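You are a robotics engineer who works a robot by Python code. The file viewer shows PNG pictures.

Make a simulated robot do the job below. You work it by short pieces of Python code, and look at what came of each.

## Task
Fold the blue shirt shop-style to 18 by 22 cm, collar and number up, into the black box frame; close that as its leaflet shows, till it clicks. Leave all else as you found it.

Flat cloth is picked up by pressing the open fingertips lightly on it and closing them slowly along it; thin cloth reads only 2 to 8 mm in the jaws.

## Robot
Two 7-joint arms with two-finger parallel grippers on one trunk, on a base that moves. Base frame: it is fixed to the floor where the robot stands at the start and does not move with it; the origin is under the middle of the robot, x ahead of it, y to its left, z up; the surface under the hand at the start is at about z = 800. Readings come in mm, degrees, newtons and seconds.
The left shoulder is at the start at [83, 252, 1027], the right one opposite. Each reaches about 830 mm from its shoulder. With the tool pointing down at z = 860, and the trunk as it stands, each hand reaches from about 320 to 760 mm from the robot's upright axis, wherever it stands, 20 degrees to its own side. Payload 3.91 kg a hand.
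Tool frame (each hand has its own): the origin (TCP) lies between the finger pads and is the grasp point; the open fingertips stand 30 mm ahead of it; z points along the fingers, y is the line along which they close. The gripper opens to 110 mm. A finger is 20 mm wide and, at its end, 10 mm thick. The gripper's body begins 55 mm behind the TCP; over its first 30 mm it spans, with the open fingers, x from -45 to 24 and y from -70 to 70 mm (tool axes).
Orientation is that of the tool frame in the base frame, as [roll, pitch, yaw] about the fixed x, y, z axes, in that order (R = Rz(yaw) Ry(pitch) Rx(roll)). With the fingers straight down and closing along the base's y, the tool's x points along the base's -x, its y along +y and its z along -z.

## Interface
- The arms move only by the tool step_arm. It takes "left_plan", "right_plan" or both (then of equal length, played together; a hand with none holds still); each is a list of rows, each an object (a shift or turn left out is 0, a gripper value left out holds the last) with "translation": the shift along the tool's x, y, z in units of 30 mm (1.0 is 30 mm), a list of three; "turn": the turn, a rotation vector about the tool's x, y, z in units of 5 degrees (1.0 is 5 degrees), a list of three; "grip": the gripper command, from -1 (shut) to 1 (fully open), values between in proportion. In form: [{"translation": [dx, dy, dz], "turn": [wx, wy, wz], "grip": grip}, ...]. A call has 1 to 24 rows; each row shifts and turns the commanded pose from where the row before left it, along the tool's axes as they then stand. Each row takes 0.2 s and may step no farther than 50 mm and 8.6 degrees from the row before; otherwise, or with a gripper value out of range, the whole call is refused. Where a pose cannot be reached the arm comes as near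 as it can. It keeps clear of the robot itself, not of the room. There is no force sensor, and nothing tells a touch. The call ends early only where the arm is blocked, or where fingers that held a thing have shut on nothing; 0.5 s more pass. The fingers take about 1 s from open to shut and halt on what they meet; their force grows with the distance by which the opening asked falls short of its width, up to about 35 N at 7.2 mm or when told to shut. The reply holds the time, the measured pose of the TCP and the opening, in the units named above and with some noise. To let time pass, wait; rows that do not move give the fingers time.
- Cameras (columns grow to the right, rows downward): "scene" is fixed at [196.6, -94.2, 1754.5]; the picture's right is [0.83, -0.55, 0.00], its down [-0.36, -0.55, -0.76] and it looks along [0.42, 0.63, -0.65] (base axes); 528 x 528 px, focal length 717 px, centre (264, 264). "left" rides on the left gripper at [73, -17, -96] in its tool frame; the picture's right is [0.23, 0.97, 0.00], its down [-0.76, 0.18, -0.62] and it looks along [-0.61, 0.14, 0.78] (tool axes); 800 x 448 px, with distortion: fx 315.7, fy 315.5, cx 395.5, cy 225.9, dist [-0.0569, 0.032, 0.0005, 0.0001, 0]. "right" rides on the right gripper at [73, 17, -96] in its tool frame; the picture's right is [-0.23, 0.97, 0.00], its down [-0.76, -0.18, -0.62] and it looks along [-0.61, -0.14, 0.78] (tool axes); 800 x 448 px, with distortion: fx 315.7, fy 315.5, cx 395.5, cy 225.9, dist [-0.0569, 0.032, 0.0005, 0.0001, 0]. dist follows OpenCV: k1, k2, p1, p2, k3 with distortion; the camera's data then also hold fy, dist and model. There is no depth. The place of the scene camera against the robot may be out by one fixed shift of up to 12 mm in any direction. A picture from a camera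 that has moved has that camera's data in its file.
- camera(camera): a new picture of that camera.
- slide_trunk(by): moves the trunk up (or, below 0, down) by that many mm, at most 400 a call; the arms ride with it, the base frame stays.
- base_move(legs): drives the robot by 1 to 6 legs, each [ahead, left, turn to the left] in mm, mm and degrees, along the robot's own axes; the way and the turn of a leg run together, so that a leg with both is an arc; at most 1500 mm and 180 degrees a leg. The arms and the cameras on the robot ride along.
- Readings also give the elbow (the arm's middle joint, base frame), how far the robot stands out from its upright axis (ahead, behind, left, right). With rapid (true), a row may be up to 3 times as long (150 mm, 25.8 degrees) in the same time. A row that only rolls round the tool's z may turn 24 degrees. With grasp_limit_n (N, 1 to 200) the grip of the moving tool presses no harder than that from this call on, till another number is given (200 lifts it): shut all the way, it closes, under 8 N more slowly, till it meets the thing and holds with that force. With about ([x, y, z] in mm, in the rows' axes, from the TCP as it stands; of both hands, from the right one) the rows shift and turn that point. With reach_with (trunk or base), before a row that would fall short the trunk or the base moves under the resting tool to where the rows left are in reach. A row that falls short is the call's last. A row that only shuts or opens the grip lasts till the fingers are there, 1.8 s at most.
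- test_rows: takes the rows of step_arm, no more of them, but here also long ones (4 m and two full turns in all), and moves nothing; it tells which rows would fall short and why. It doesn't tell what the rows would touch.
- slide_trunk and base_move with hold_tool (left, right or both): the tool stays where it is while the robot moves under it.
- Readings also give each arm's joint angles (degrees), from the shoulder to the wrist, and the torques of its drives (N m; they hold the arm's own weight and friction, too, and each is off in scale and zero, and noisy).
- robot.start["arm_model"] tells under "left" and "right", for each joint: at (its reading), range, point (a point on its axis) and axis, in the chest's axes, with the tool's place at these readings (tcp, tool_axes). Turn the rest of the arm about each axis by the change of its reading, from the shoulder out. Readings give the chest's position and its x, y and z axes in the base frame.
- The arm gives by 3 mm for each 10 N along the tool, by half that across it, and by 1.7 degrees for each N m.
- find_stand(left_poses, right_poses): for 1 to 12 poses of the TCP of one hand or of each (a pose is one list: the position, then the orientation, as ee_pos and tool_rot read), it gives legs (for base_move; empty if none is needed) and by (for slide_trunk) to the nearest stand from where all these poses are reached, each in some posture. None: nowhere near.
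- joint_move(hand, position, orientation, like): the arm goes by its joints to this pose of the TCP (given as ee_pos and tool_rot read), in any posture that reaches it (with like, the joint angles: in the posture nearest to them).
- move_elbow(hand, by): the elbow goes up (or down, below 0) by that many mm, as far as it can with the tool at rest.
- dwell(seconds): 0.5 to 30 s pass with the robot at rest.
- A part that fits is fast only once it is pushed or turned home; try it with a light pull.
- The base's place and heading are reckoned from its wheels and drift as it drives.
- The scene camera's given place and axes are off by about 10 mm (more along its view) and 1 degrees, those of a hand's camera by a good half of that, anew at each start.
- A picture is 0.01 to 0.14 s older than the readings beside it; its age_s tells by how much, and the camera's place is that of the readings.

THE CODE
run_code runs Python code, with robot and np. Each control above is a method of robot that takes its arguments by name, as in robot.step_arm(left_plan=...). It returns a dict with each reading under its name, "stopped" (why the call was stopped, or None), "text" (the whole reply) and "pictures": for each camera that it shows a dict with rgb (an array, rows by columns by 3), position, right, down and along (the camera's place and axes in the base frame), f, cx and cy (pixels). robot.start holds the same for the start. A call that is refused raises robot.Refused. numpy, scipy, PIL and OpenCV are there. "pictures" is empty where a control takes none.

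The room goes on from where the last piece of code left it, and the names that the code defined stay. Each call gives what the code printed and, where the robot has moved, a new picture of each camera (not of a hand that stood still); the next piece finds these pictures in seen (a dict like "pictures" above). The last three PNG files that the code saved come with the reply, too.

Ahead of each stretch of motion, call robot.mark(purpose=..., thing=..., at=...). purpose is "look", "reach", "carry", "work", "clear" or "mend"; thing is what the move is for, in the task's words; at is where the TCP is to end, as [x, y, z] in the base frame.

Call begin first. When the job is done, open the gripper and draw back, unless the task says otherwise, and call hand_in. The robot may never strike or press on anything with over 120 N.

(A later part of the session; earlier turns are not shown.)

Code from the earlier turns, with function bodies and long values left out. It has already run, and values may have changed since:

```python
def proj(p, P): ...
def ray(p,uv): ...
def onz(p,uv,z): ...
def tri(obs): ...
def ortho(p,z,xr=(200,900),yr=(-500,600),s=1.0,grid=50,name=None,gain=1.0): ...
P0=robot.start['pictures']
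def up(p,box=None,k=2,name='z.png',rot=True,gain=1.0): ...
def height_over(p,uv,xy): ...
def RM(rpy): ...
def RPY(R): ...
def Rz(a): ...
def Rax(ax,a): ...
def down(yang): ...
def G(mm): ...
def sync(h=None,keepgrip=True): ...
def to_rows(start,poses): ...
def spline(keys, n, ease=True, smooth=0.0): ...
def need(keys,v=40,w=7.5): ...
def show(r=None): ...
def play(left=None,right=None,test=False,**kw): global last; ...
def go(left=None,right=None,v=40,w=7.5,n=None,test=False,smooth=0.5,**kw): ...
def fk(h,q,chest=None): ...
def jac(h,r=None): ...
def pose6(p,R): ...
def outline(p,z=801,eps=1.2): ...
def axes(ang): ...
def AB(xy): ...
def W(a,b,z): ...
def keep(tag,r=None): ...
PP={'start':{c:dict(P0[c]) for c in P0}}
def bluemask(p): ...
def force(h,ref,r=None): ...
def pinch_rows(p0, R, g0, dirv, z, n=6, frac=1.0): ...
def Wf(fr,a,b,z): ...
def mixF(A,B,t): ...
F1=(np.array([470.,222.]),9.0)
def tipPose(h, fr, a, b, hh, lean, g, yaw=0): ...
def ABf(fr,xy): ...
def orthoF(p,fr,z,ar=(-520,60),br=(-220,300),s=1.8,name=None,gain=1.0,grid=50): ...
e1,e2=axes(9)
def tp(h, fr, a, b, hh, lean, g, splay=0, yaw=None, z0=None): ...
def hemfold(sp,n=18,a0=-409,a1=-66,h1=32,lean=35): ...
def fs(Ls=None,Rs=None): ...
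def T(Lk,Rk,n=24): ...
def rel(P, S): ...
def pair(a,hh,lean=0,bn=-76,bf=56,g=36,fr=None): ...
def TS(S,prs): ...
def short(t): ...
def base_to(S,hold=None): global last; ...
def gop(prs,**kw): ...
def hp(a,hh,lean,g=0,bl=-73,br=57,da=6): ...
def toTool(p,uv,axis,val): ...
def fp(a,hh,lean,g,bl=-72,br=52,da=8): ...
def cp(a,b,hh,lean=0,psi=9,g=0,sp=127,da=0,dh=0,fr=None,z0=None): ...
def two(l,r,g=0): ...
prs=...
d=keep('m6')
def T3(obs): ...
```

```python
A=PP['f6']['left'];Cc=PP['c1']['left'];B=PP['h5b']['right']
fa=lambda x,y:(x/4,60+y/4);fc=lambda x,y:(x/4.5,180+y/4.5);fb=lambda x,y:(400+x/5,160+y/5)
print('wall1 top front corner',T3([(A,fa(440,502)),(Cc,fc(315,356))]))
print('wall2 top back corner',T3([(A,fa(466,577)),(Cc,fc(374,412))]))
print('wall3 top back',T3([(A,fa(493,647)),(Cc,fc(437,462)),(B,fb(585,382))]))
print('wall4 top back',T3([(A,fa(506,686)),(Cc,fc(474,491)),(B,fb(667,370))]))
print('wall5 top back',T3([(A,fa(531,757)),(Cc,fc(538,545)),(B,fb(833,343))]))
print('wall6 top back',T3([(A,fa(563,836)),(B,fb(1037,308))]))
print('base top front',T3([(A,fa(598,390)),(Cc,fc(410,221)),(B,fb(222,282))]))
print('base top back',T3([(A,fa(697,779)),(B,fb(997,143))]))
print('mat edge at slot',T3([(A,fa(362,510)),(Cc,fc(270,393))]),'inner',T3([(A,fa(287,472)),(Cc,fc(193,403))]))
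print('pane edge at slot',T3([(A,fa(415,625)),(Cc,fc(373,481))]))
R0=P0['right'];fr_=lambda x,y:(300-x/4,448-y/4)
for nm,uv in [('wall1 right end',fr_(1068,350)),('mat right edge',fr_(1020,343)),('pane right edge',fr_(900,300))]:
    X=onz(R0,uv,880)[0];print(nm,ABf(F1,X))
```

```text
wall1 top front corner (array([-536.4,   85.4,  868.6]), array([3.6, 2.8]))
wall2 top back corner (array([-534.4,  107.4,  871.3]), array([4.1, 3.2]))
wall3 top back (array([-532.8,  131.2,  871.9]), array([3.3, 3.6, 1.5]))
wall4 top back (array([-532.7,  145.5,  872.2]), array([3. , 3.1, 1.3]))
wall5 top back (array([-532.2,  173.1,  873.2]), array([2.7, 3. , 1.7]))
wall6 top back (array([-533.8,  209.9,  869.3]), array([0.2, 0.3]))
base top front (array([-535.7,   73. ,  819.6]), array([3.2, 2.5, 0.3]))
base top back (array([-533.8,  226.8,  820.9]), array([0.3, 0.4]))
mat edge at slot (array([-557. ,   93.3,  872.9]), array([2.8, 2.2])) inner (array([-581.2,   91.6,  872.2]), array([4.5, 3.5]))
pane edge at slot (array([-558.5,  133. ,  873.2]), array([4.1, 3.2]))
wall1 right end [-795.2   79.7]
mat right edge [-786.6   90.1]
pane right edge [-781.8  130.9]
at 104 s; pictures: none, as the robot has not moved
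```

```python
EA=np.r_[e1,0];EB=np.r_[e2,0];EZ=np.array([0,0,1.])
def PW(a,b,z): return Wf(F1,a,b,z)
print('shelf bracket',[ABf(F1,onz(PP['f5']['left'],uv,1095)) for uv in [(723,375),(798,338)]], 'on wall',[ (lambda dd,o:np.r_[ABf(F1,o+dd*(505-ABf(F1,o)[1])/(dd@EB)),(o+dd*(505-ABf(F1,o)[1])/(dd@EB))[2]])(ray(PP['f5']['left'],uv)[0],PP['f5']['left']['position']) for uv in [(662,340),(723,375),(720,402)]])
def Rlevel(s,pitch=0,yaw=0):  # fingers along +a (pitched down), camera on the side s*b
    z=EA;x=s*EB;R=np.stack([x,np.cross(z,x),z],1);return Rz(yaw)@Rax(EB,-pitch)@R
print(Rlevel(1,10)[:,2])
def Tr(S,Rk,n=24,Lk=None):
    Lk=Lk or [(np.array([300,430,1150.]),down(99),0)]
    return T([rel(k,S) for k in Lk],[rel(k,S) for k in Rk],n)
for S_ in [(130,-10,10),(130,0,20)]:
    for yaw in (9,189):
        mid=(PW(-400,40,1150),down(9 if yaw==9 else -126),30)
        print(S_,yaw,'mat',Tr(S_,[mid,(PW(-680,93,1185),down(yaw),30)])[:230]);print('     front',Tr(S_,[mid,(PW(-680,189,1230),down(yaw),30)])[:230])
    for s in (1,-1):
        print(S_,'place',s,Tr(S_,[(PW(-100,100,1050),down(-81 if s==1 else 9),30),(PW(-50,100,1000),Rax(EB,45)@down(-81 if s==1 else 99),30),(PW(55,100,905),Rlevel(s,4),30)])[:260])
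```

```text
shelf bracket [array([[-367.8,  454. ]]), array([[-270.7,  459.4]])] on wall [array([-411.2,  505. , 1033.8]), array([-396.5,  505. , 1110.4]), array([-438.5,  505. , 1136.8])]
[-0.2  1.  -0.2]
(130, -10, 10) 9 mat left hand would fall short: row 22, 23, 24 (row 22: joint 1, 6 at its end ; short by 6.0 mm and 0.0 degrees; another posture of the arm reaches the last pose)
     front left hand would fall short: row 22, 23, 24 (row 22: joint 1, 6 at its end ; short by 6.0 mm and 0.0 degrees; another posture of the arm reaches the last pose)
(130, -10, 10) 189 mat left hand would fall short: row 22, 23, 24 (row 22: joint 1, 6 at its end ; short by 6.0 mm and 0.0 degrees; another posture of the arm reaches the last pose)
     front left hand would fall short: row 22, 23, 24 (row 22: joint 1, 6 at its end ; short by 6.0 mm and 0.0 degrees; another posture of the arm reaches the last pose)
(130, -10, 10) place 1 left hand would fall short: row 22, 23, 24 (row 22: joint 1, 6 at its end ; short by 6.0 mm and 0.0 degrees; another posture of the arm reaches the last pose)
(130, -10, 10) place -1 left hand would fall short: row 22, 23, 24 (row 22: joint 1, 6 at its end ; short by 6.0 mm and 0.0 degrees; another posture of the arm reaches the last pose)
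(130, 0, 20) 9 mat right hand would fall short: row 20, 21, 22, 23, 24 (row 20: joint 1, 6 at its end ; short by 22.0 mm and 0.0 degrees; another posture of the arm reaches the last pose)
     front right hand would fall short: row 20, 21, 22, 23, 24 (row 20: joint 1, 6 at its end ; short by 23.0 mm and 0.0 degrees; another posture of the arm reaches the last pose)
(130, 0, 20) 189 mat right hand would fall short: row 17, 18, 19, 20, 21, 22, 23, 24 (row 17: joint 1, 6 at its end ; short by 25.0 mm and 4.0 degrees; another posture of the arm reaches the last pose)
     front right hand would fall short: row 17, 18, 19, 20, 21, 23 (row 17: joint 1, 6 at its end ; short by 25.0 mm and 3.0 degrees; another posture of the arm reaches the last pose)
(130, 0, 20) place 1 every row is in reach
(130, 0, 20) place -1 every row is in reach
at 104 s; pictures: scene
```

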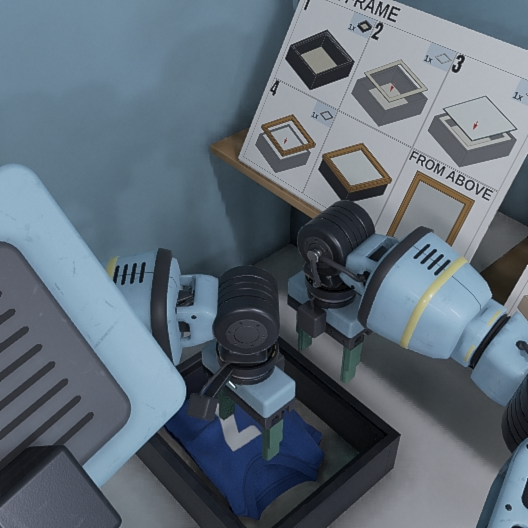

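```python
robot.mark(purpose='reach',thing='mat of the box frame, in the rack',at=[float(x) for x in PW(-680,93,1120)])
Rk=[(np.array([598,285,1115.]),down(9),40)]
r=go(right=Rk,test=True,w=8.2)
if 'every row' in r['text']:
    go(right=Rk,w=8.2)
    base_to((125,-15,8),hold='left');show()
    Rk=[(PW(-385,100,1185),Rax(EB,-25)@down(9),26)]
    r=go(right=Rk,test=True)
```

```text
every row is in reach
left [468.6, 359.5, 1035.0] [-179.9, 0.2, -170.3] open 70.2 err [0. 0. 0.] elbow [244.2, 566.2, 1177.0]
    q [135.4, 69.3, -93.0, 125.8, 103.5, -97.5, 57.9] tau [11.29, -3.03, 8.38, -1.3, 0.03, -0.07, 0.06]
right [620.2, -170.0, 1115.4] [179.8, 0.1, 55.2] open 39.7 err [0. 0. 0.] elbow [495.9, -438.1, 1215.1]
    q [135.9, 47.9, -83.7, 106.6, -71.8, 105.5, 15.7] tau [15.96, -3.65, 8.01, -3.25, -0.04, -0.29, 0.09]
t 114.0 stopped None base [128.1, -11.8, 9.0] chest [176.0, -3.7, 1142.3] [0.8791, 0.1392, -0.456] [-397.0, 118.0]
every row is in reach
at 114 s; pictures: scene, right, left
```

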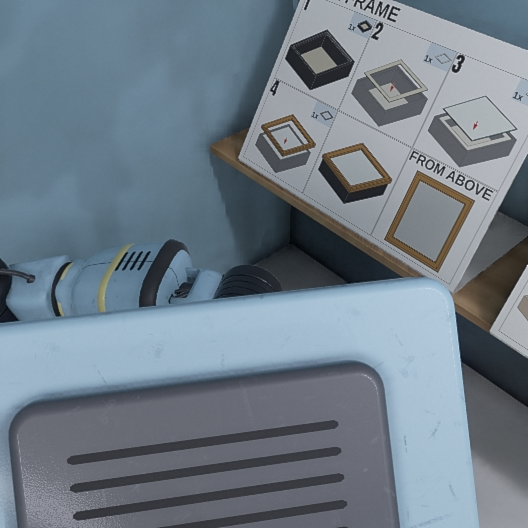

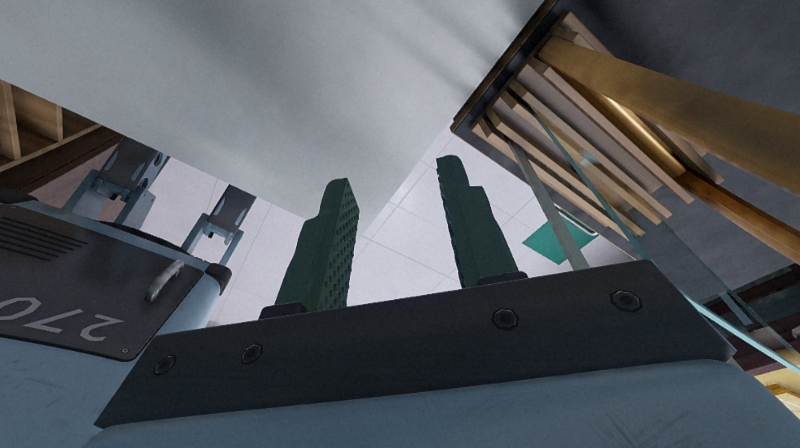

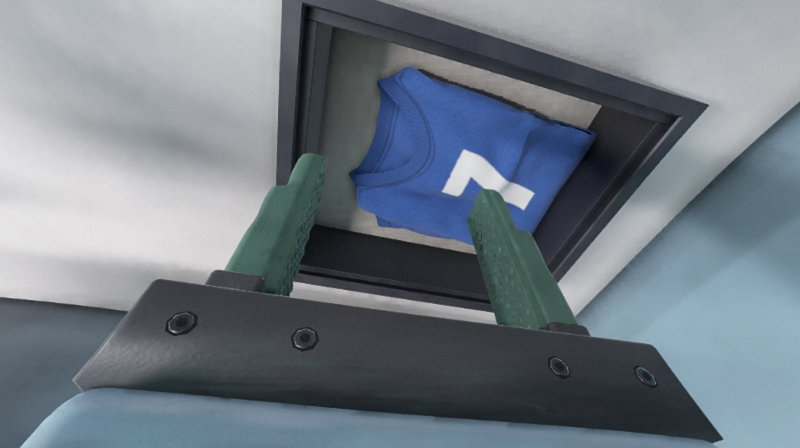

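```python
keep('r0')
Rk=[(PW(-400,100,1195),Rax(EB,-25)@down(9),26)]
go(right=Rk);show();d=keep('r1')
up(d['right'],None,2,'a.png',rot=False,gain=1.3)
```

```text
left [468.4, 359.0, 1035.0] [-179.9, 0.1, -170.3] open 70.2 err [-0.2 -0.5  0. ] elbow [244.2, 566.2, 1177.0]
    q [135.4, 69.3, -93.0, 125.8, 103.5, -97.5, 57.9] tau [11.25, -2.79, 8.36, -1.24, 0.08, -0.08, 0.03]
right [631.0, -158.7, 1195.1] [179.9, 25.1, 98.9] open 26.7 err [-0.3 -1.3  0.1] elbow [483.0, -353.9, 1327.9]
    q [158.9, 30.0, -106.7, 93.5, -68.1, 115.3, -34.1] tau [15.89, -2.89, 7.09, -5.15, -0.18, -0.02, 0.16]
t 116.2 stopped None base [128.1, -11.8, 9.0] chest [175.6, -4.2, 1142.3] [0.8792, 0.1393, -0.4557] [-397.0, 118.0]
at 116 s; pictures: scene, right, a.png
```

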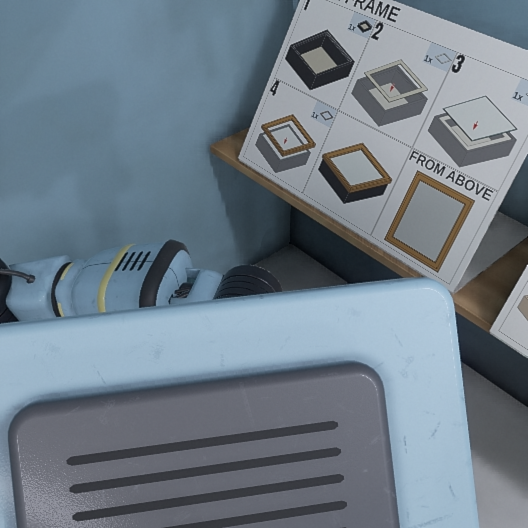

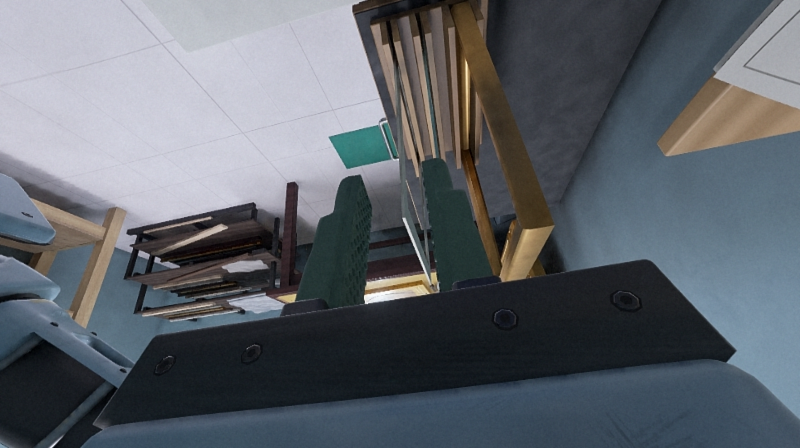

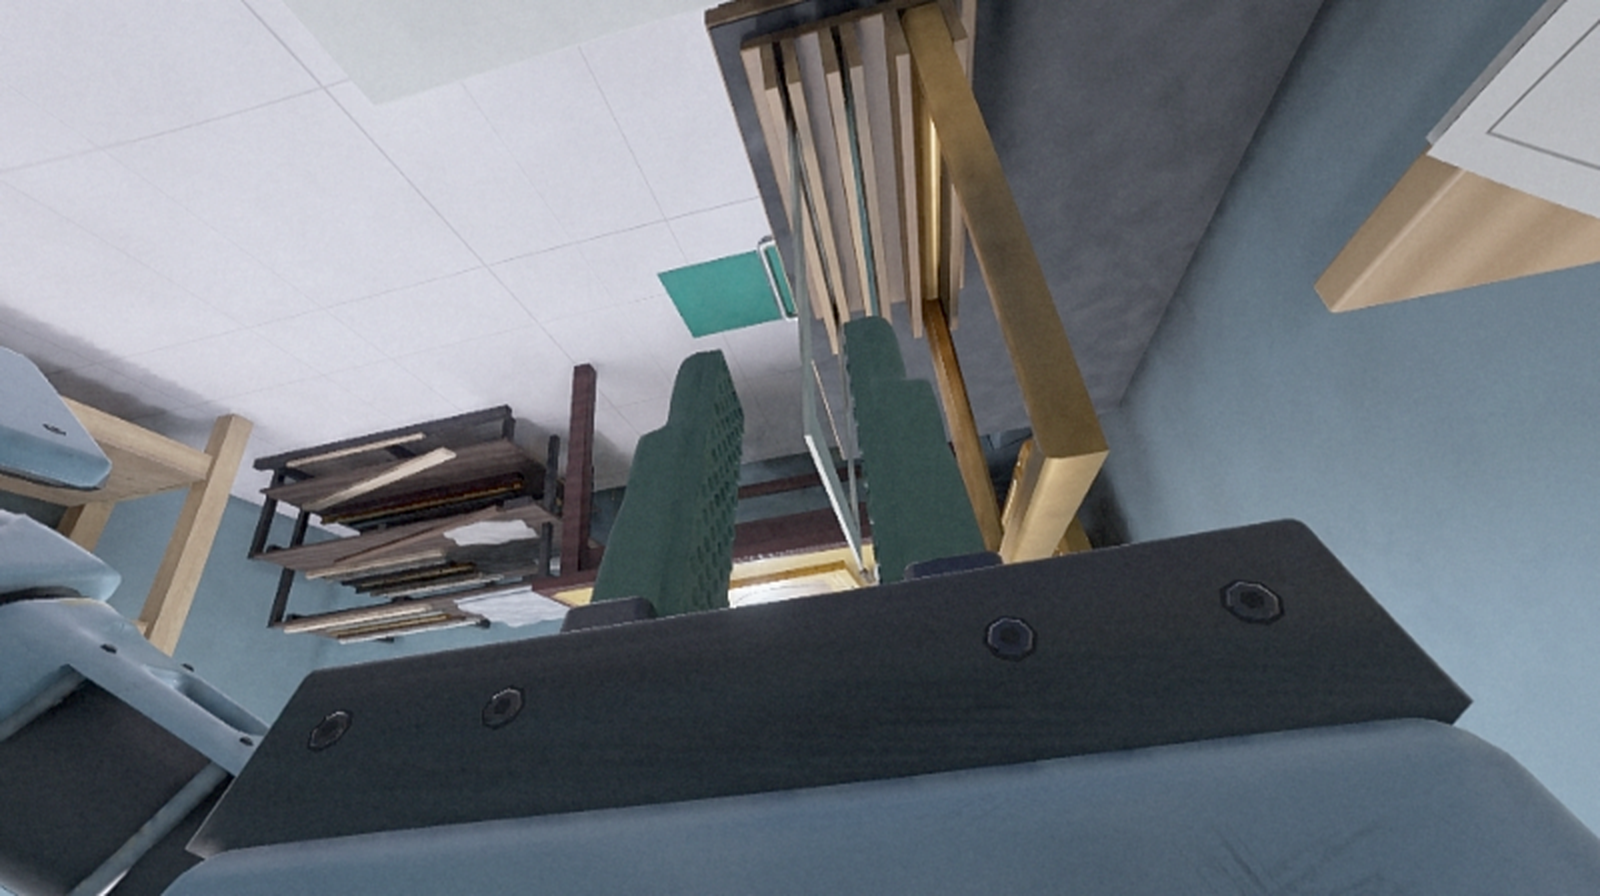

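```python
def ABZ(X): X=np.asarray(X);return np.r_[ABf(F1,X),X[2]]
def ona(p,uv,a): dd=ray(p,uv)[0];o=p['position'];return ABZ(o+dd*(a-ABf(F1,o)[0])/(dd@EA))
def onb(p,uv,b): dd=ray(p,uv)[0];o=p['position'];return ABZ(o+dd*(b-ABf(F1,o)[1])/(dd@EB))
def onZ(p,uv,z): return ABZ(onz(p,uv,z)[0])
Rr=PP['r1']['right'];print('cam',ABZ(Rr['position']))
print('mat top left',ona(Rr,(404,218.5),-557));zt=ona(Rr,(404,218.5),-557)[2]
print('mat top right',onZ(Rr,(431,283),zt),'mat at slot',onZ(Rr,(395.5,62),872))
print('front top left',ona(Rr,(522,228.5),-533),ona(Rr,(553.5,226),-533),'bottom',onZ(Rr,(452,5),821),onZ(Rr,(468,1),821))
print('wall tops',[onZ(Rr,uv,872) for uv in [(383,44),(389,43),(394,42),(400,41),(413,36),(419,35),(424,33),(430,32),(449,28),(455,27)]])
print('far ends',[onZ(Rr,uv,872) for uv in [(418,177),(458,168),(477,164)]])
print('shelf end',onZ(Rr,(667,156),1118),onZ(Rr,(657,144),1098))
up(Rr,(370,0,570,300),5,'a.png',rot=False,gain=1.4)
```

```text
cam [-295.3  116.4 1250.2]
mat top left [-557.    83.3 1110. ]
mat top right [-787.3   84.3 1110. ] mat at slot [-565.6   96.9  872. ]
front top left [-533.   178.  1150.7] [-533.   201.3 1153.2] bottom [-541.7  182.5  821. ] [-542.   203.2  821. ]
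wall tops [array([-536.9,   86.9,  872. ]), array([-537.6,   94.5,  872. ]), array([-538. ,  100.8,  872. ]), array([-538.8,  108.3,  872. ]), array([-536.7,  125.1,  872. ]), array([-537.4,  132.6,  872. ]), array([-536.6,  138.9,  872. ]), array([-537.3,  146.3,  872. ]), array([-538.4,  169.6,  872. ]), array([-539. ,  176.9,  872. ])]
far ends [array([-834.2,   87.7,  872. ]), array([-830.9,  170.4,  872. ]), array([-830.2,  208.6,  872. ])]
shelf end [-520.2  292.9 1118. ] [-532.2  300.7 1098. ]
at 116 s; pictures: a.png
```

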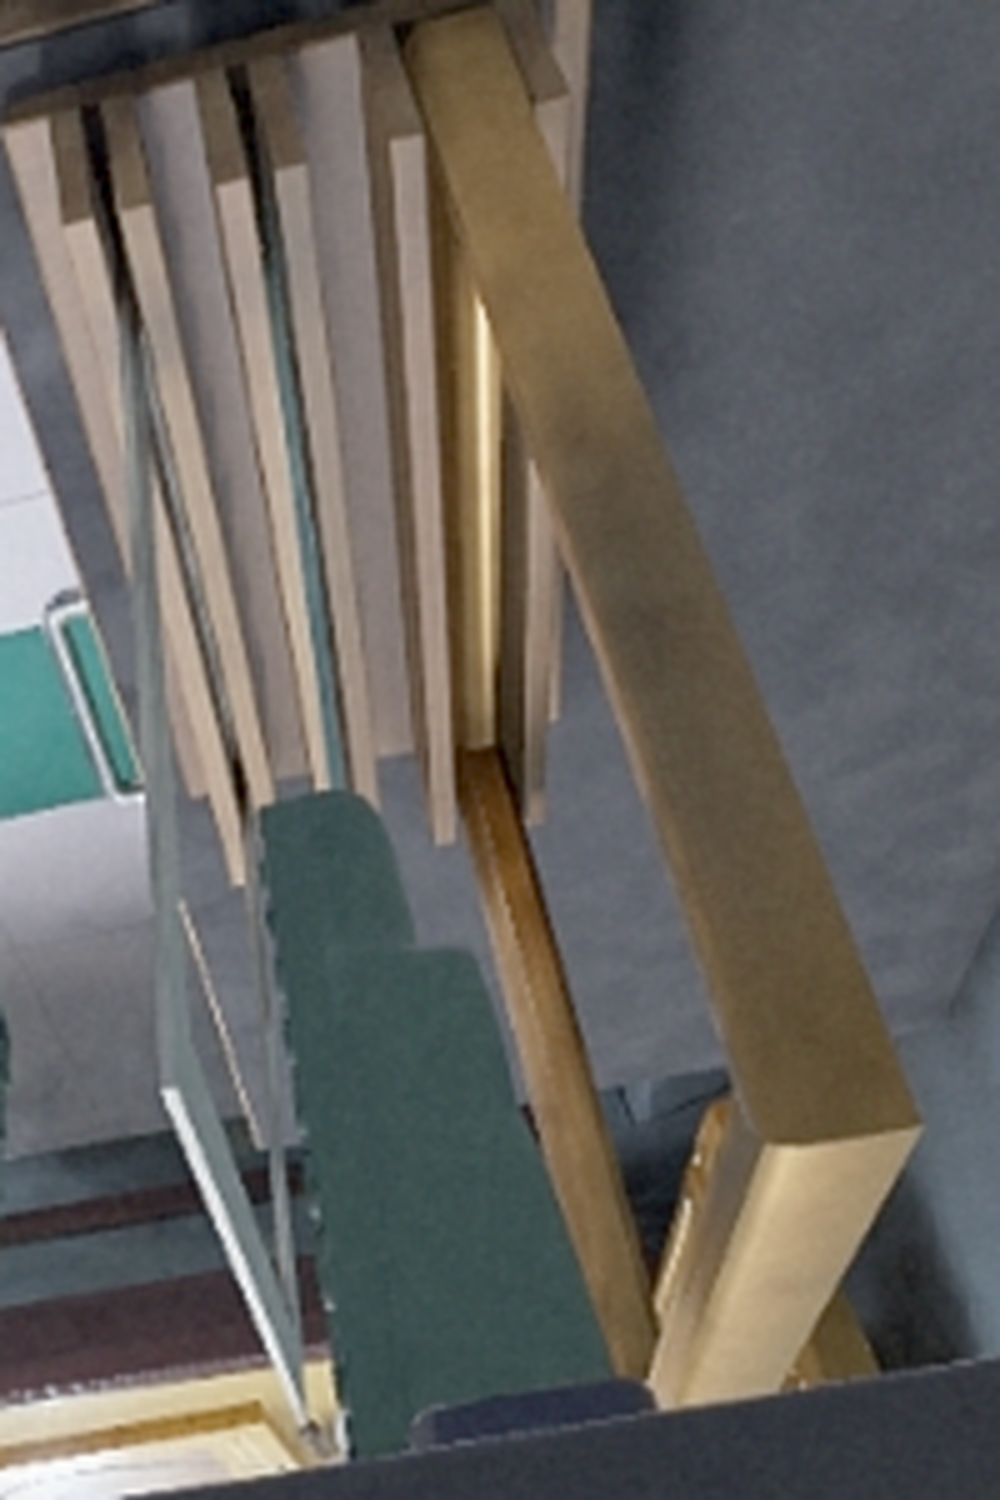

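```python
Rk=[(PW(-600,86,1200),Rax(EB,-6)@down(9),26),(PW(-685,85,1165),down(9),26)]
r=go(right=Rk,test=True)
if 'every row' in r['text']:
    go(right=Rk);show();d=keep('r2');up(d['right'],(200,0,700,330),3,'a.png',rot=False,gain=1.4)
```

```text
every row is in reach
left [468.2, 359.2, 1035.5] [-179.9, 0.2, -170.2] open 70.2 err [-0.4 -0.3  0.5] elbow [243.0, 566.0, 1178.0]
    q [135.4, 69.3, -93.0, 125.8, 103.5, -97.4, 57.9] tau [10.93, -3.55, 7.94, -1.37, -0.01, -0.06, 0.05]
right [660.8, -442.1, 1164.3] [179.7, -0.1, 99.0] open 26.7 err [-0.3 -0.8 -0.7] elbow [394.0, -528.9, 1224.0]
    q [158.4, 68.9, -106.3, 83.4, -77.8, 113.6, -75.0] tau [12.46, -10.47, 7.48, -2.02, -0.07, -0.32, 0.18]
t 118.7 stopped None base [128.1, -11.9, 9.0] chest [175.4, -4.4, 1142.8] [0.8794, 0.1394, -0.4551] [-397.0, 118.0]
at 119 s; pictures: scene, right, a.png
```

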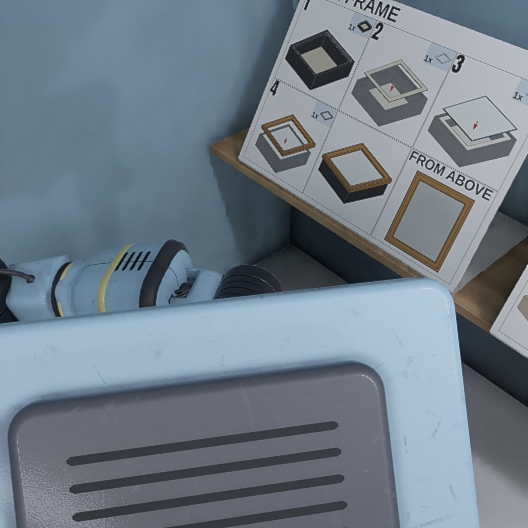

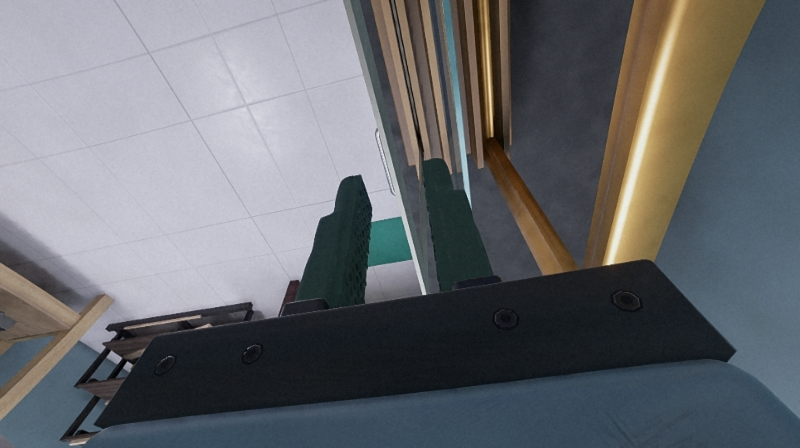

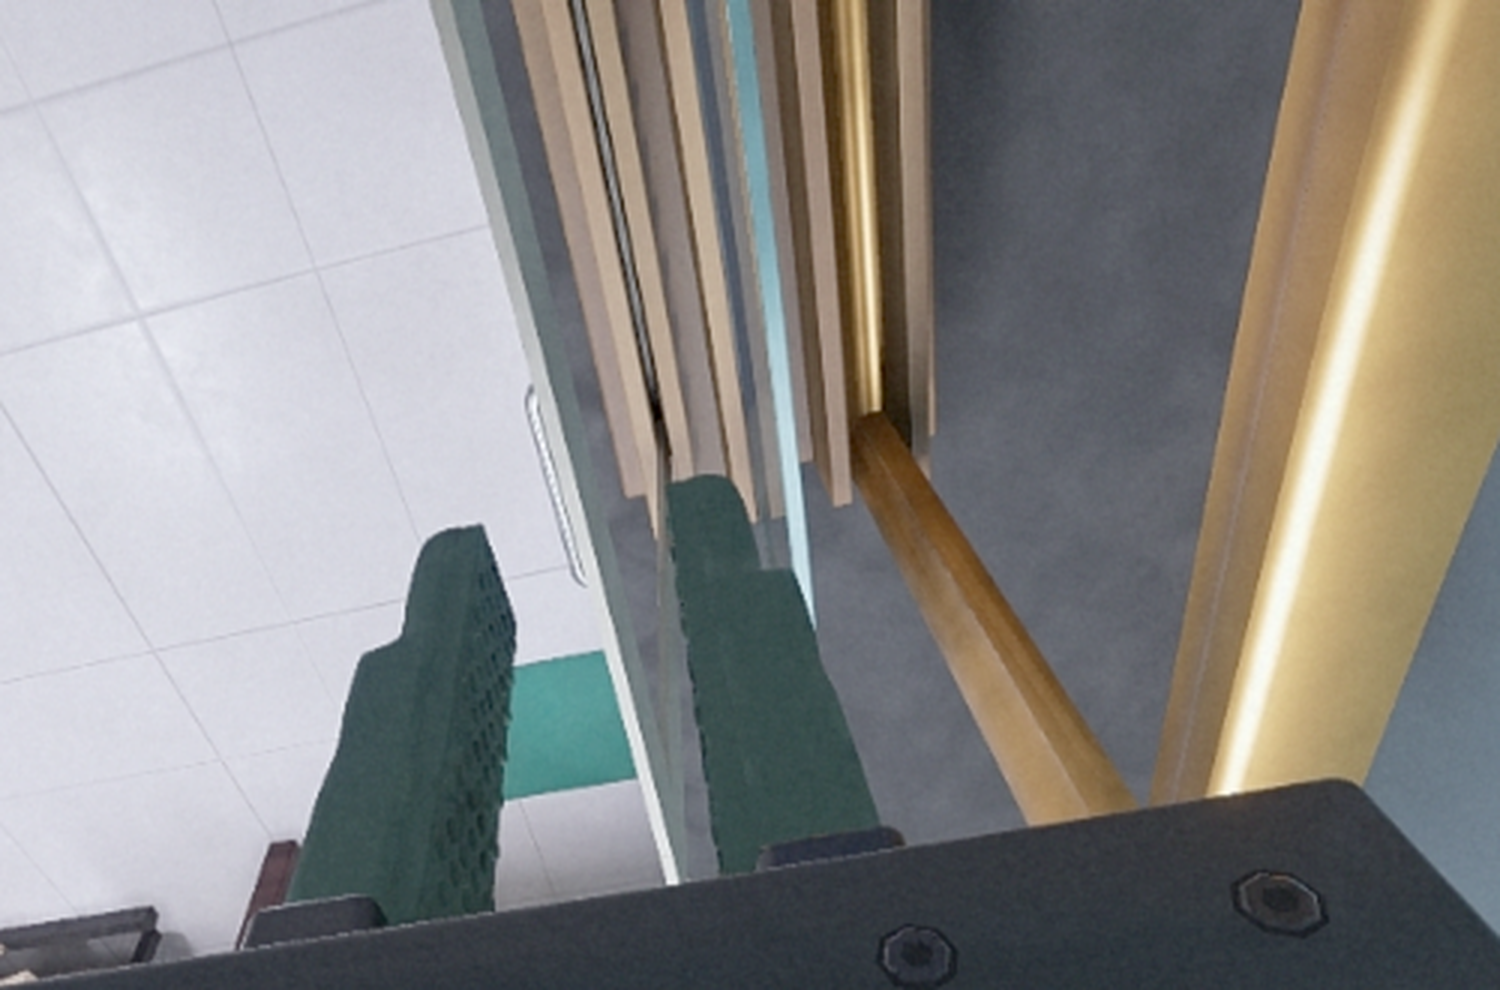

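```python
Rr=PP['r2']['right'];f3=lambda x,y:(200+x/3,y/3)
print('mat top',[onZ(Rr,f3(*u),1108) for u in [(442,10),(560,450),(672,880)]])
print('pane top',[onZ(Rr,f3(*u),1108) for u in [(738,5),(775,300),(805,570)]])
print('slot1',[onZ(Rr,f3(*u),872) for u in [(570,5),(592,5),(640,400),(665,400)]])
print('front top',[onZ(Rr,f3(*u),1150) for u in [(1420,5),(1500,430),(1210,795),(1365,790)]])
robot.mark(purpose='reach',thing='mat of the box frame',at=[float(x) for x in PW(-685,97,1122)])
go(right=[(PW(-685,86,1122),down(9),22)],v=20);show();d=keep('r3');up(d['right'],(250,60,550,330),4,'a.png',rot=False,gain=1.6)
```

```text
mat top [array([-616. ,   81.4, 1108. ]), array([-680.8,   81.4, 1108. ]), array([-797.2,   80.6, 1108. ])]
pane top [array([-624.3,  119.7, 1108. ]), array([-663.9,  120.2, 1108. ]), array([-714.7,  120.3, 1108. ])]
slot1 [array([-628.1,   93.4,  872. ]), array([-629.7,  100.7,  872. ]), array([-770.9,   89.4,  872. ]), array([-773.3,   99.7,  872. ])]
front top [array([-636.3,  178.1, 1150. ]), array([-685.7,  201.9, 1150. ]), array([-746.3,  177.8, 1150. ]), array([-751.3,  203.5, 1150. ])]
left [468.3, 359.2, 1035.5] [-179.9, 0.2, -170.3] open 70.2 err [-0.3 -0.3  0.5] elbow [243.0, 566.0, 1178.0]
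    q [135.4, 69.3, -93.0, 125.8, 103.5, -97.4, 57.9] tau [10.91, -2.9, 8.18, -1.29, 0.0, -0.05, 0.03]
right [661.4, -442.3, 1122.0] [179.7, 0.0, 98.9] open 23.5 err [-0.7 -1.2  0. ] elbow [387.0, -538.0, 1205.0]
    q [154.5, 72.2, -106.7, 88.2, -79.4, 109.1, -73.8] tau [11.97, -9.6, 7.81, -1.99, 0.02, -0.41, 0.11]
t 119.9 stopped None base [128.0, -11.8, 9.0] chest [175.4, -4.4, 1142.7] [0.8794, 0.1394, -0.4552] [-397.0, 118.0]
at 120 s; pictures: scene, right, a.png
```

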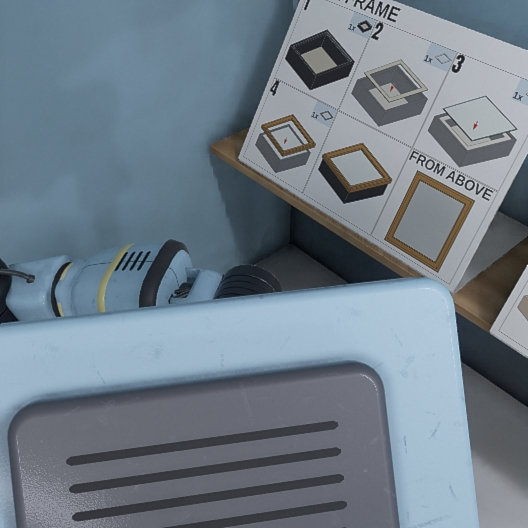

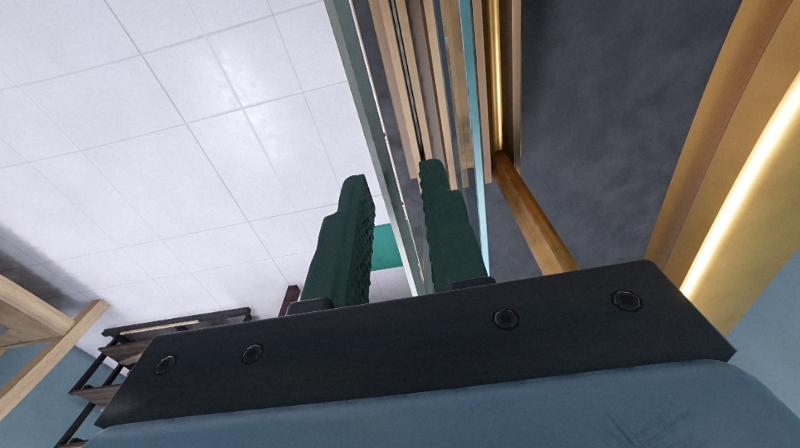

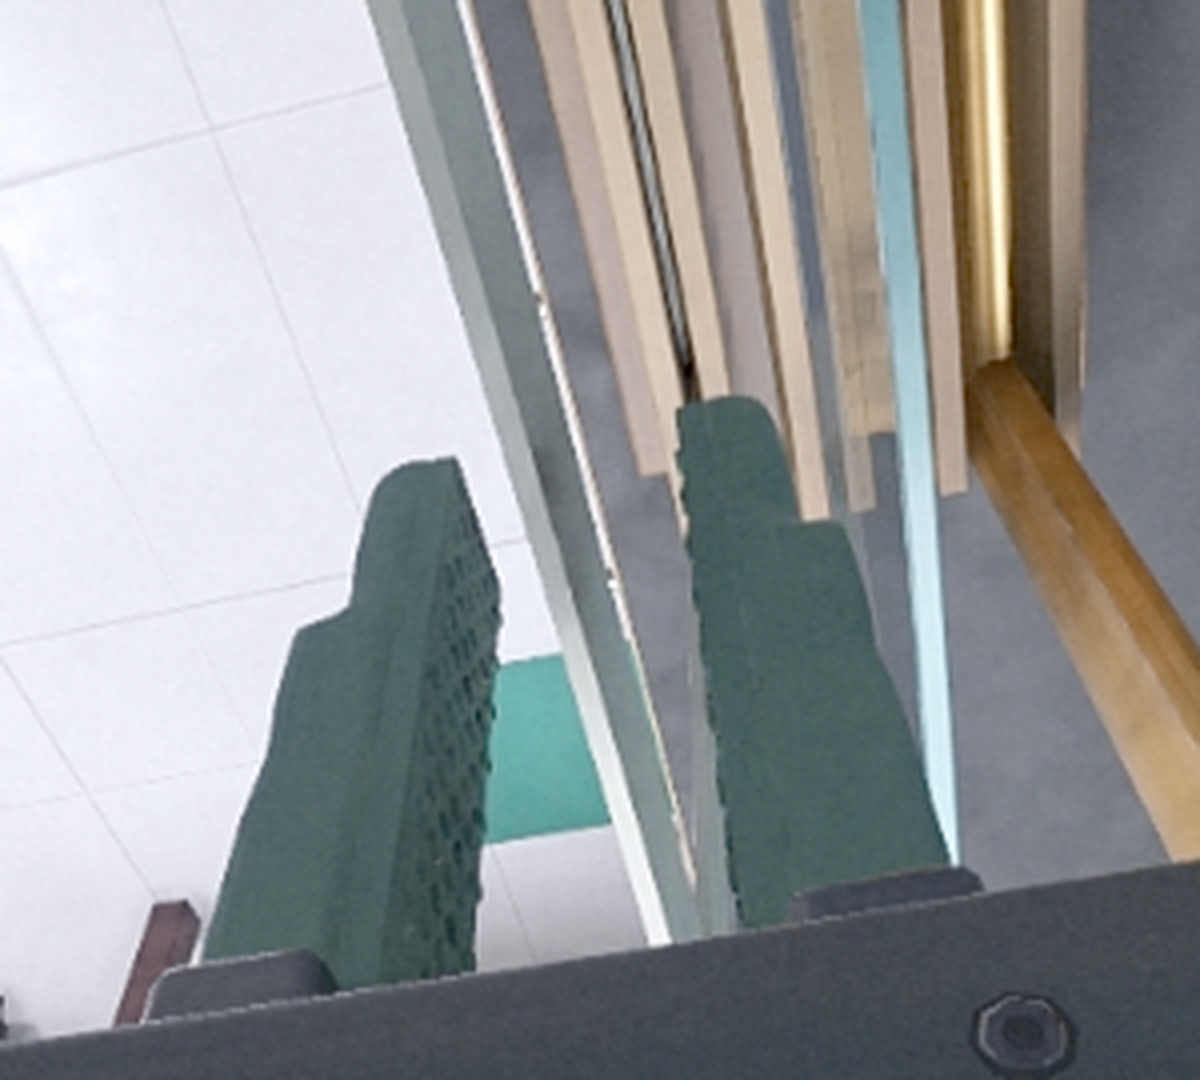

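```python
R3=PP['r3']['right'];f4=lambda x,y:(250+x/4,60+y/4)
for z in (1100,1108,1116):
    print(z,'mat',np.mean([onZ(Rr,f3(*u),z)[1] for u in [(442,10),(560,450),(672,880)]]).round(1),np.mean([onZ(R3,f4(*u),z)[1] for u in [(385,5),(520,480),(660,940)]]).round(1),'pane',np.mean([onZ(Rr,f3(*u),z)[1] for u in [(738,5),(775,300),(805,570)]]).round(1),np.mean([onZ(R3,f4(*u),z)[1] for u in [(880,5),(908,380),(935,700)]]).round(1))
robot.mark(purpose='work',thing='mat of the box frame, grip',at=[float(x) for x in PW(-685,97,1122)])
play(right=[(PW(-685,b,1122),down(9),g) for b,g in [(88,17),(91,13),(94,0),(96.5,0),(97,0),(97,0)]]);show();d=keep('r4')
```

```text
1100 mat 80.1 80.3 pane 121.1 121.3
1108 mat 81.1 81.8 pane 120.1 119.9
1116 mat 82.2 83.2 pane 119.1 118.6
left [468.3, 359.3, 1035.5] [-179.9, 0.2, -170.3] open 70.2 err [-0.3 -0.2  0.5] elbow [243.0, 566.0, 1178.0]
    q [135.4, 69.3, -93.0, 125.8, 103.5, -97.4, 57.9] tau [10.87, -2.98, 8.21, -1.36, 0.0, -0.06, 0.02]
right [671.8, -440.5, 1121.7] [179.7, 0.0, 99.0] open 1.9 err [-1.2 -1.1 -0.3] elbow [394.9, -532.0, 1209.0]
    q [153.5, 70.5, -106.7, 85.7, -79.4, 108.3, -74.8] tau [11.95, -9.65, 8.06, -2.64, 0.02, -0.37, 0.05]
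t 121.3 stopped None base [128.1, -11.9, 9.0] chest [175.4, -4.4, 1142.7] [0.8794, 0.1394, -0.4552] [-397.0, 118.0]
at 121 s; pictures: scene, right
```

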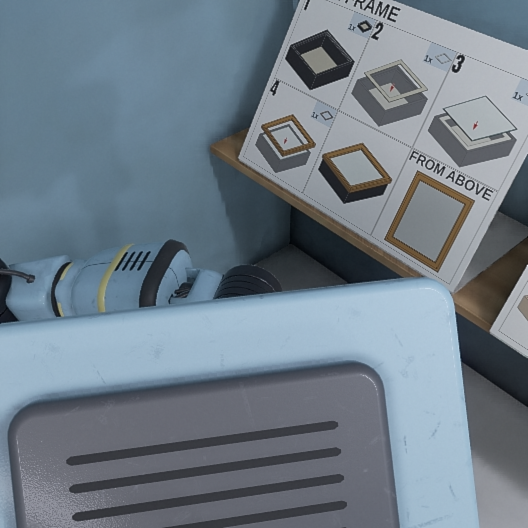

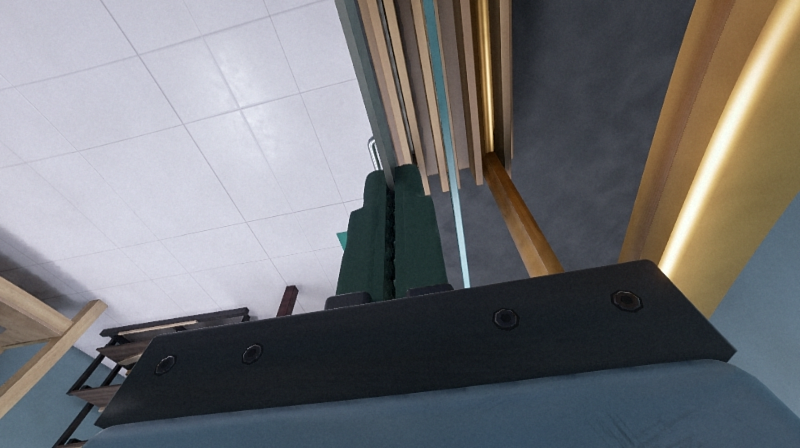

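```python
def Rc(yawf,phi):  # yawf 0..1: quarter turn about the upright; phi: swing of the fingers from down towards +a
    return Rax(EB,phi)@down(9-90*yawf)
print(Rc(1,90)-Rlevel(1))
def carry_keys(b0,dz=0,zend=945,aend=5,bend=100,g=0):
    return [(PW(-600,b0-45,1186+dz),Rc(0,0),g),(PW(-450,45,1180+dz),Rc(.25,0),g),(PW(-330,70,1165+dz),Rc(.7,10),g),(PW(-235-dz,92,1140+dz*.9),Rc(1,36),g),(PW(-160-dz,bend,1065+dz*.5),Rc(1,62),g),(PW(-85-dz*.6,bend,990+dz*.2),Rc(1,80),g),(PW(aend,bend,zend),Rc(1,90),g)]
up1=[(PW(-685,97,1187),down(9),0)]
go(right=up1,test=True,v=18)
go(right=up1+carry_keys(97),left=[(PW(160,22,1052),down(99),0)],test=True)
for k in carry_keys(97): print(ABZ(k[0]),ABZ(k[0]+302*k[1][:,2]))
```

```text
[[ 0.  0.  0.]
 [-0.  0. -0.]
 [ 0.  0.  0.]]
every row is in reach
every row is in reach
[-600.   52. 1186.] [-600.   52.  884.]
[-450.   45. 1180.] [-450.   45.  878.]
[-330.   70. 1165.] [-277.6   70.   867.6]
[-235.   92. 1140.] [-57.5  92.  895.7]
[-160.  100. 1065.] [106.7 100.  923.2]
[-85. 100. 990.] [212.4 100.  937.6]
[  5. 100. 945.] [307. 100. 945.]
at 121 s; pictures: scene
```

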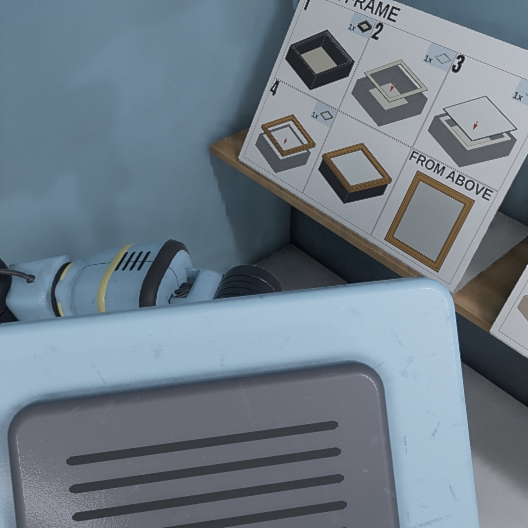

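```python
robot.mark(purpose='carry',thing='mat of the box frame, into the box recess',at=[float(x) for x in PW(20,100,900)])
go(right=up1,v=16);show();d=keep('r5')
```

```text
left [468.3, 359.2, 1035.5] [-179.9, 0.2, -170.3] open 70.2 err [-0.3 -0.3  0.5] elbow [244.0, 566.0, 1177.0]
    q [135.4, 69.3, -93.0, 125.8, 103.5, -97.5, 57.9] tau [10.76, -3.04, 8.22, -1.21, 0.05, -0.07, 0.04]
right [671.8, -440.5, 1186.8] [179.8, -0.1, 99.0] open 1.9 err [-1.2 -1.1 -0.2] elbow [406.0, -516.0, 1239.0]
    q [159.2, 65.0, -106.1, 77.6, -77.5, 115.2, -77.1] tau [13.0, -10.59, 7.57, -2.34, -0.04, -0.3, 0.1]
t 123.0 stopped None base [128.0, -11.8, 9.0] chest [175.5, -4.4, 1142.4] [0.8792, 0.1394, -0.4556] [-397.0, 118.0]
at 123 s; pictures: scene, right
```

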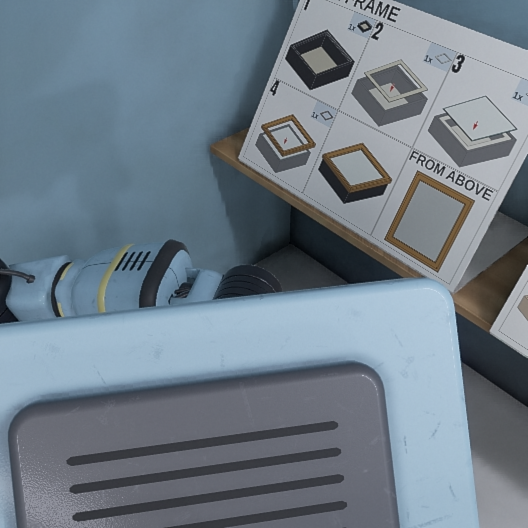

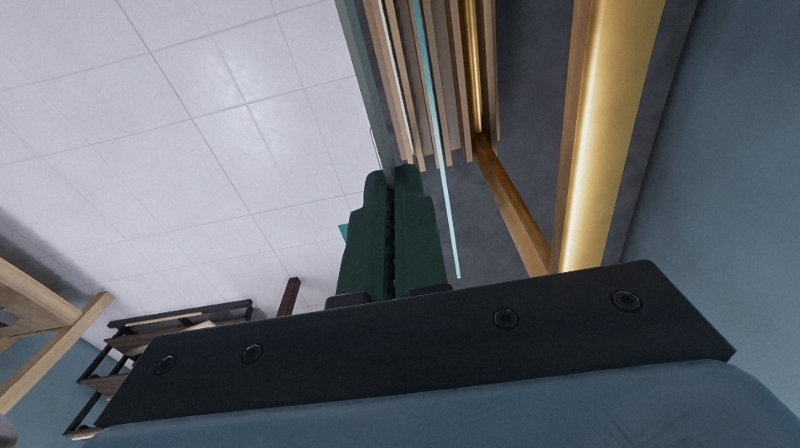

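```python
print('pane far top corner',onZ(d['right'],(458.5,278.5),1106))
go(right=carry_keys(97),left=[(PW(160,22,1052),down(99),0)],v=42,w=7.8);show();d=keep('s1')
orthoF(d['left'],F1,945,ar=(-40,400),br=(-80,280),s=2.2,gain=1.3,name='a.png',grid=25)
```

```text
pane far top corner [-815.2  119.2 1106. ]
left [466.1, 383.3, 1052.6] [-180.0, 0.1, -170.7] open 0.0 err [-0.6 -0.2  0.6] elbow [229.0, 570.0, 1176.0]
    q [136.9, 71.8, -91.3, 123.2, 104.8, -101.0, 53.1] tau [10.59, -3.97, 8.22, -1.28, -0.01, 0.03, 0.03]
right [567.5, 241.9, 945.0] [-89.9, -0.1, 8.7] open 1.9 err [-0.5 -0.7  0. ] elbow [502.1, -240.1, 934.8]
    q [79.2, 10.3, -72.0, 85.8, -50.7, 22.8, 13.6] tau [17.12, -3.94, 7.43, 4.17, 0.31, -0.71, 0.15]
t 129.3 stopped None base [128.0, -11.8, 9.0] chest [175.7, -4.3, 1141.2] [0.8784, 0.1391, -0.4571] [-397.0, 118.0]
at 129 s; pictures: scene, right, left, a.png
```

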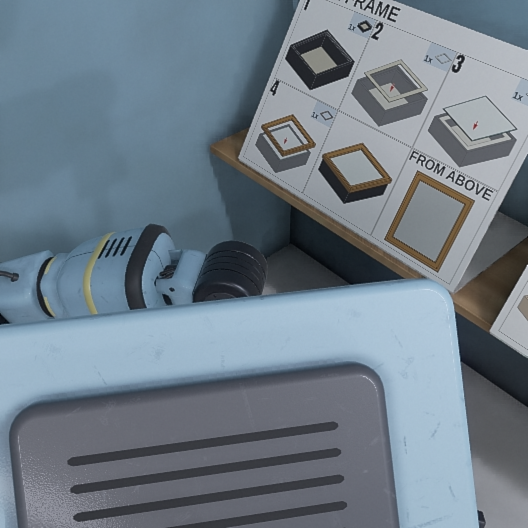

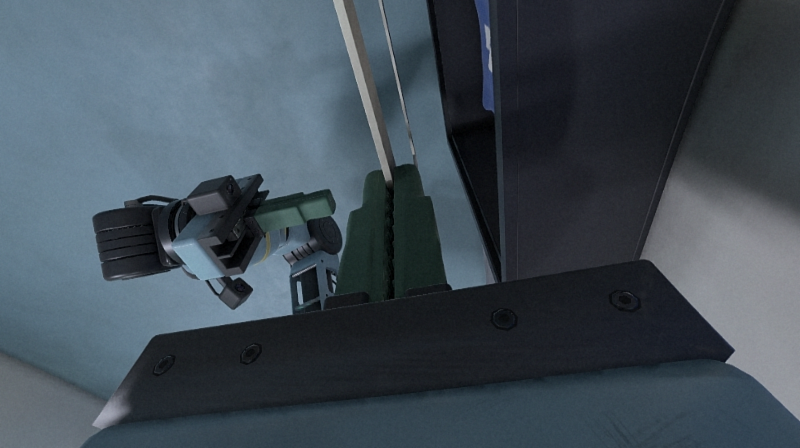

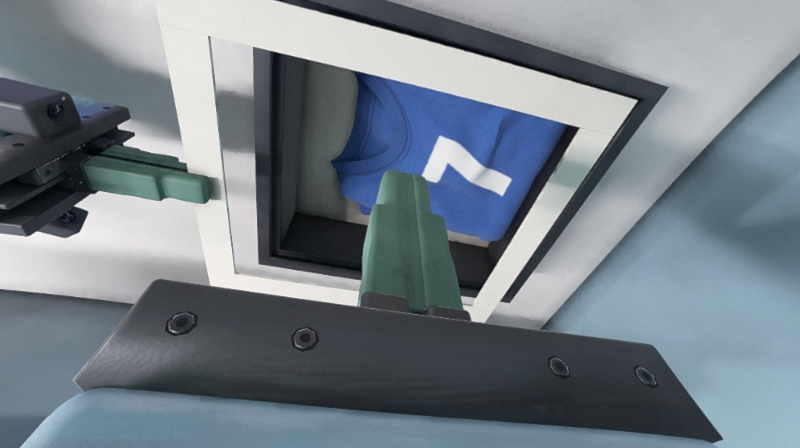

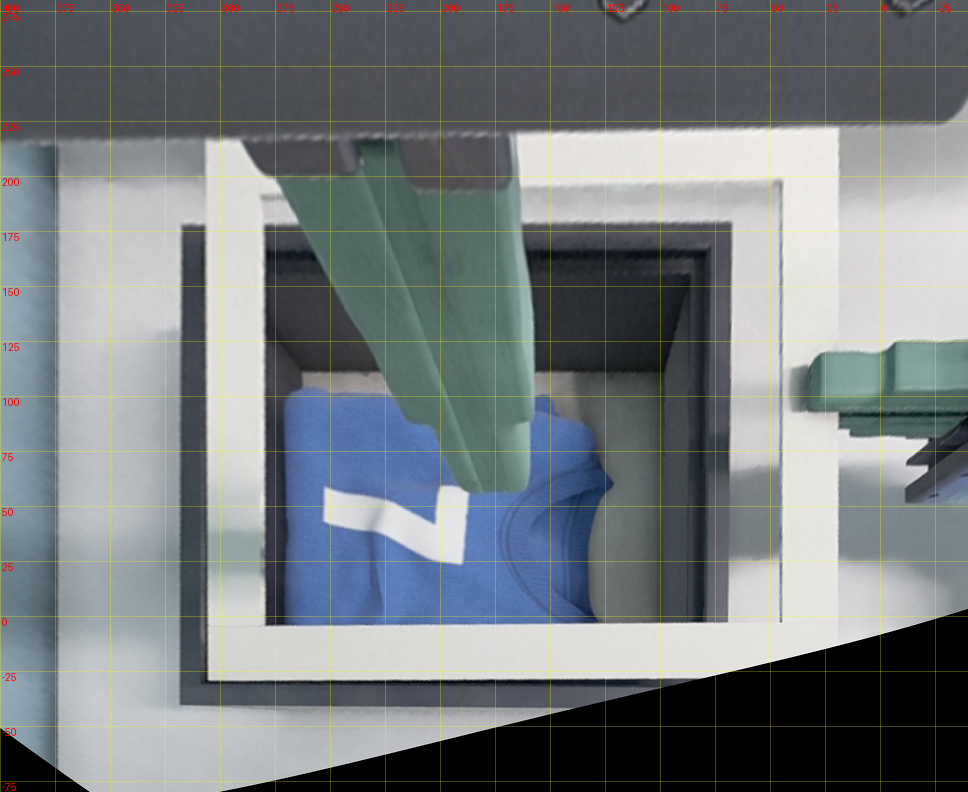

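```python
from scipy.ndimage import map_coordinates, gaussian_filter1d
def profile(p,z,axis,rng,at,half=10,step=0.1):
    # grey profile along a (axis 0) or b (axis 1) on plane z, averaged across +-half
    t=np.arange(rng[0],rng[1],step);s=np.linspace(at-half,at+half,21);Tt,Ss=np.meshgrid(t,s)
    A,B=(Tt,Ss) if axis==0 else (Ss,Tt)
    X=np.dstack([F1[0]+A[...,None]*e1+B[...,None]*e2,np.full_like(A,z)]);uv=proj(p,X)
    g=p['rgb'].astype(float).mean(-1);return t,map_coordinates(g,[uv[...,1],uv[...,0]],order=1,cval=np.nan).mean(0)
def edges(p,z,axis,rng,at,half=10,thr=2.5):
    t,g=profile(p,z,axis,rng,at,half);dg=gaussian_filter1d(np.nan_to_num(g,nan=np.nanmean(g)),4,order=1)*10;a=np.abs(dg)
    return [(round(float(t[i]),1),int(dg[i])) for i in range(3,len(t)-3) if a[i]>thr and a[i]>=a[i-1] and a[i]>a[i+1]]
Lr=PP['r0']['left'];Ls=PP['s1']['left']
for at in (110,200,330): print('near side a',at,edges(Lr,888,1,(-50,-5),at))
for at in (100,200,330): print('far side a',at,edges(Lr,888,1,(205,250),at))
for at in (0,50,200): print('right end b',at,edges(Lr,888,0,(35,85),at),'| left end',edges(Lr,888,0,(335,380),at))
orthoF(Lr,F1,888,ar=(20,400),br=(-70,270),s=3,gain=2.2,name='a.png',grid=0)
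print(ABZ(Lr['position']),ABZ(Ls['position']))
```

```text
near side a 110 [(-37.2, 7), (-26.9, -21), (-25.5, 12), (-22.8, 3), (-20.8, 2), (-18.9, -12), (-15.9, 2)]
near side a 200 [(-44.1, -7), (-42.1, -10), (-38.6, -51), (-26.3, -13), (-23.3, 2), (-17.8, 64), (-11.0, -3), (-7.2, -3), (-5.7, -5)]
near side a 330 [(-41.4, -8), (-39.5, -25), (-37.8, -46), (-25.5, -12), (-22.2, 3), (-17.3, -10)]
far side a 100 [(212.8, 9), (221.7, -10), (227.9, 15), (243.9, 38)]
far side a 200 [(212.4, 4), (221.4, -8), (227.5, 14), (243.1, 39)]
far side a 330 [(244.4, 3), (246.3, 3), (248.4, 3)]
right end b 0 [(44.5, -2), (49.6, -63), (62.0, -43), (63.9, -12), (69.1, 11), (72.3, -13), (73.6, 4), (82.5, -13), (84.2, 3)] | left end [(339.0, 9), (340.7, -12), (353.1, 35), (356.3, -27), (368.0, 48)]
right end b 50 [(44.7, -3), (49.1, -69), (61.5, -24), (63.6, -11), (69.1, 10), (71.7, -8), (72.9, 8), (82.0, -7), (84.2, 3)] | left end [(338.7, 6), (340.6, -9), (344.5, -2), (352.9, 16), (355.9, -4), (368.0, 40)]
right end b 200 [(42.9, -2), (46.0, -2), (68.3, -5), (70.1, 4), (71.4, -2), (72.9, 2), (74.6, -4), (76.9, -6), (78.6, -10)] | left end []
[ 118.   -52.4 1130.3] [ 142.1  -51.1 1147.8]
at 129 s; pictures: a.png
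```

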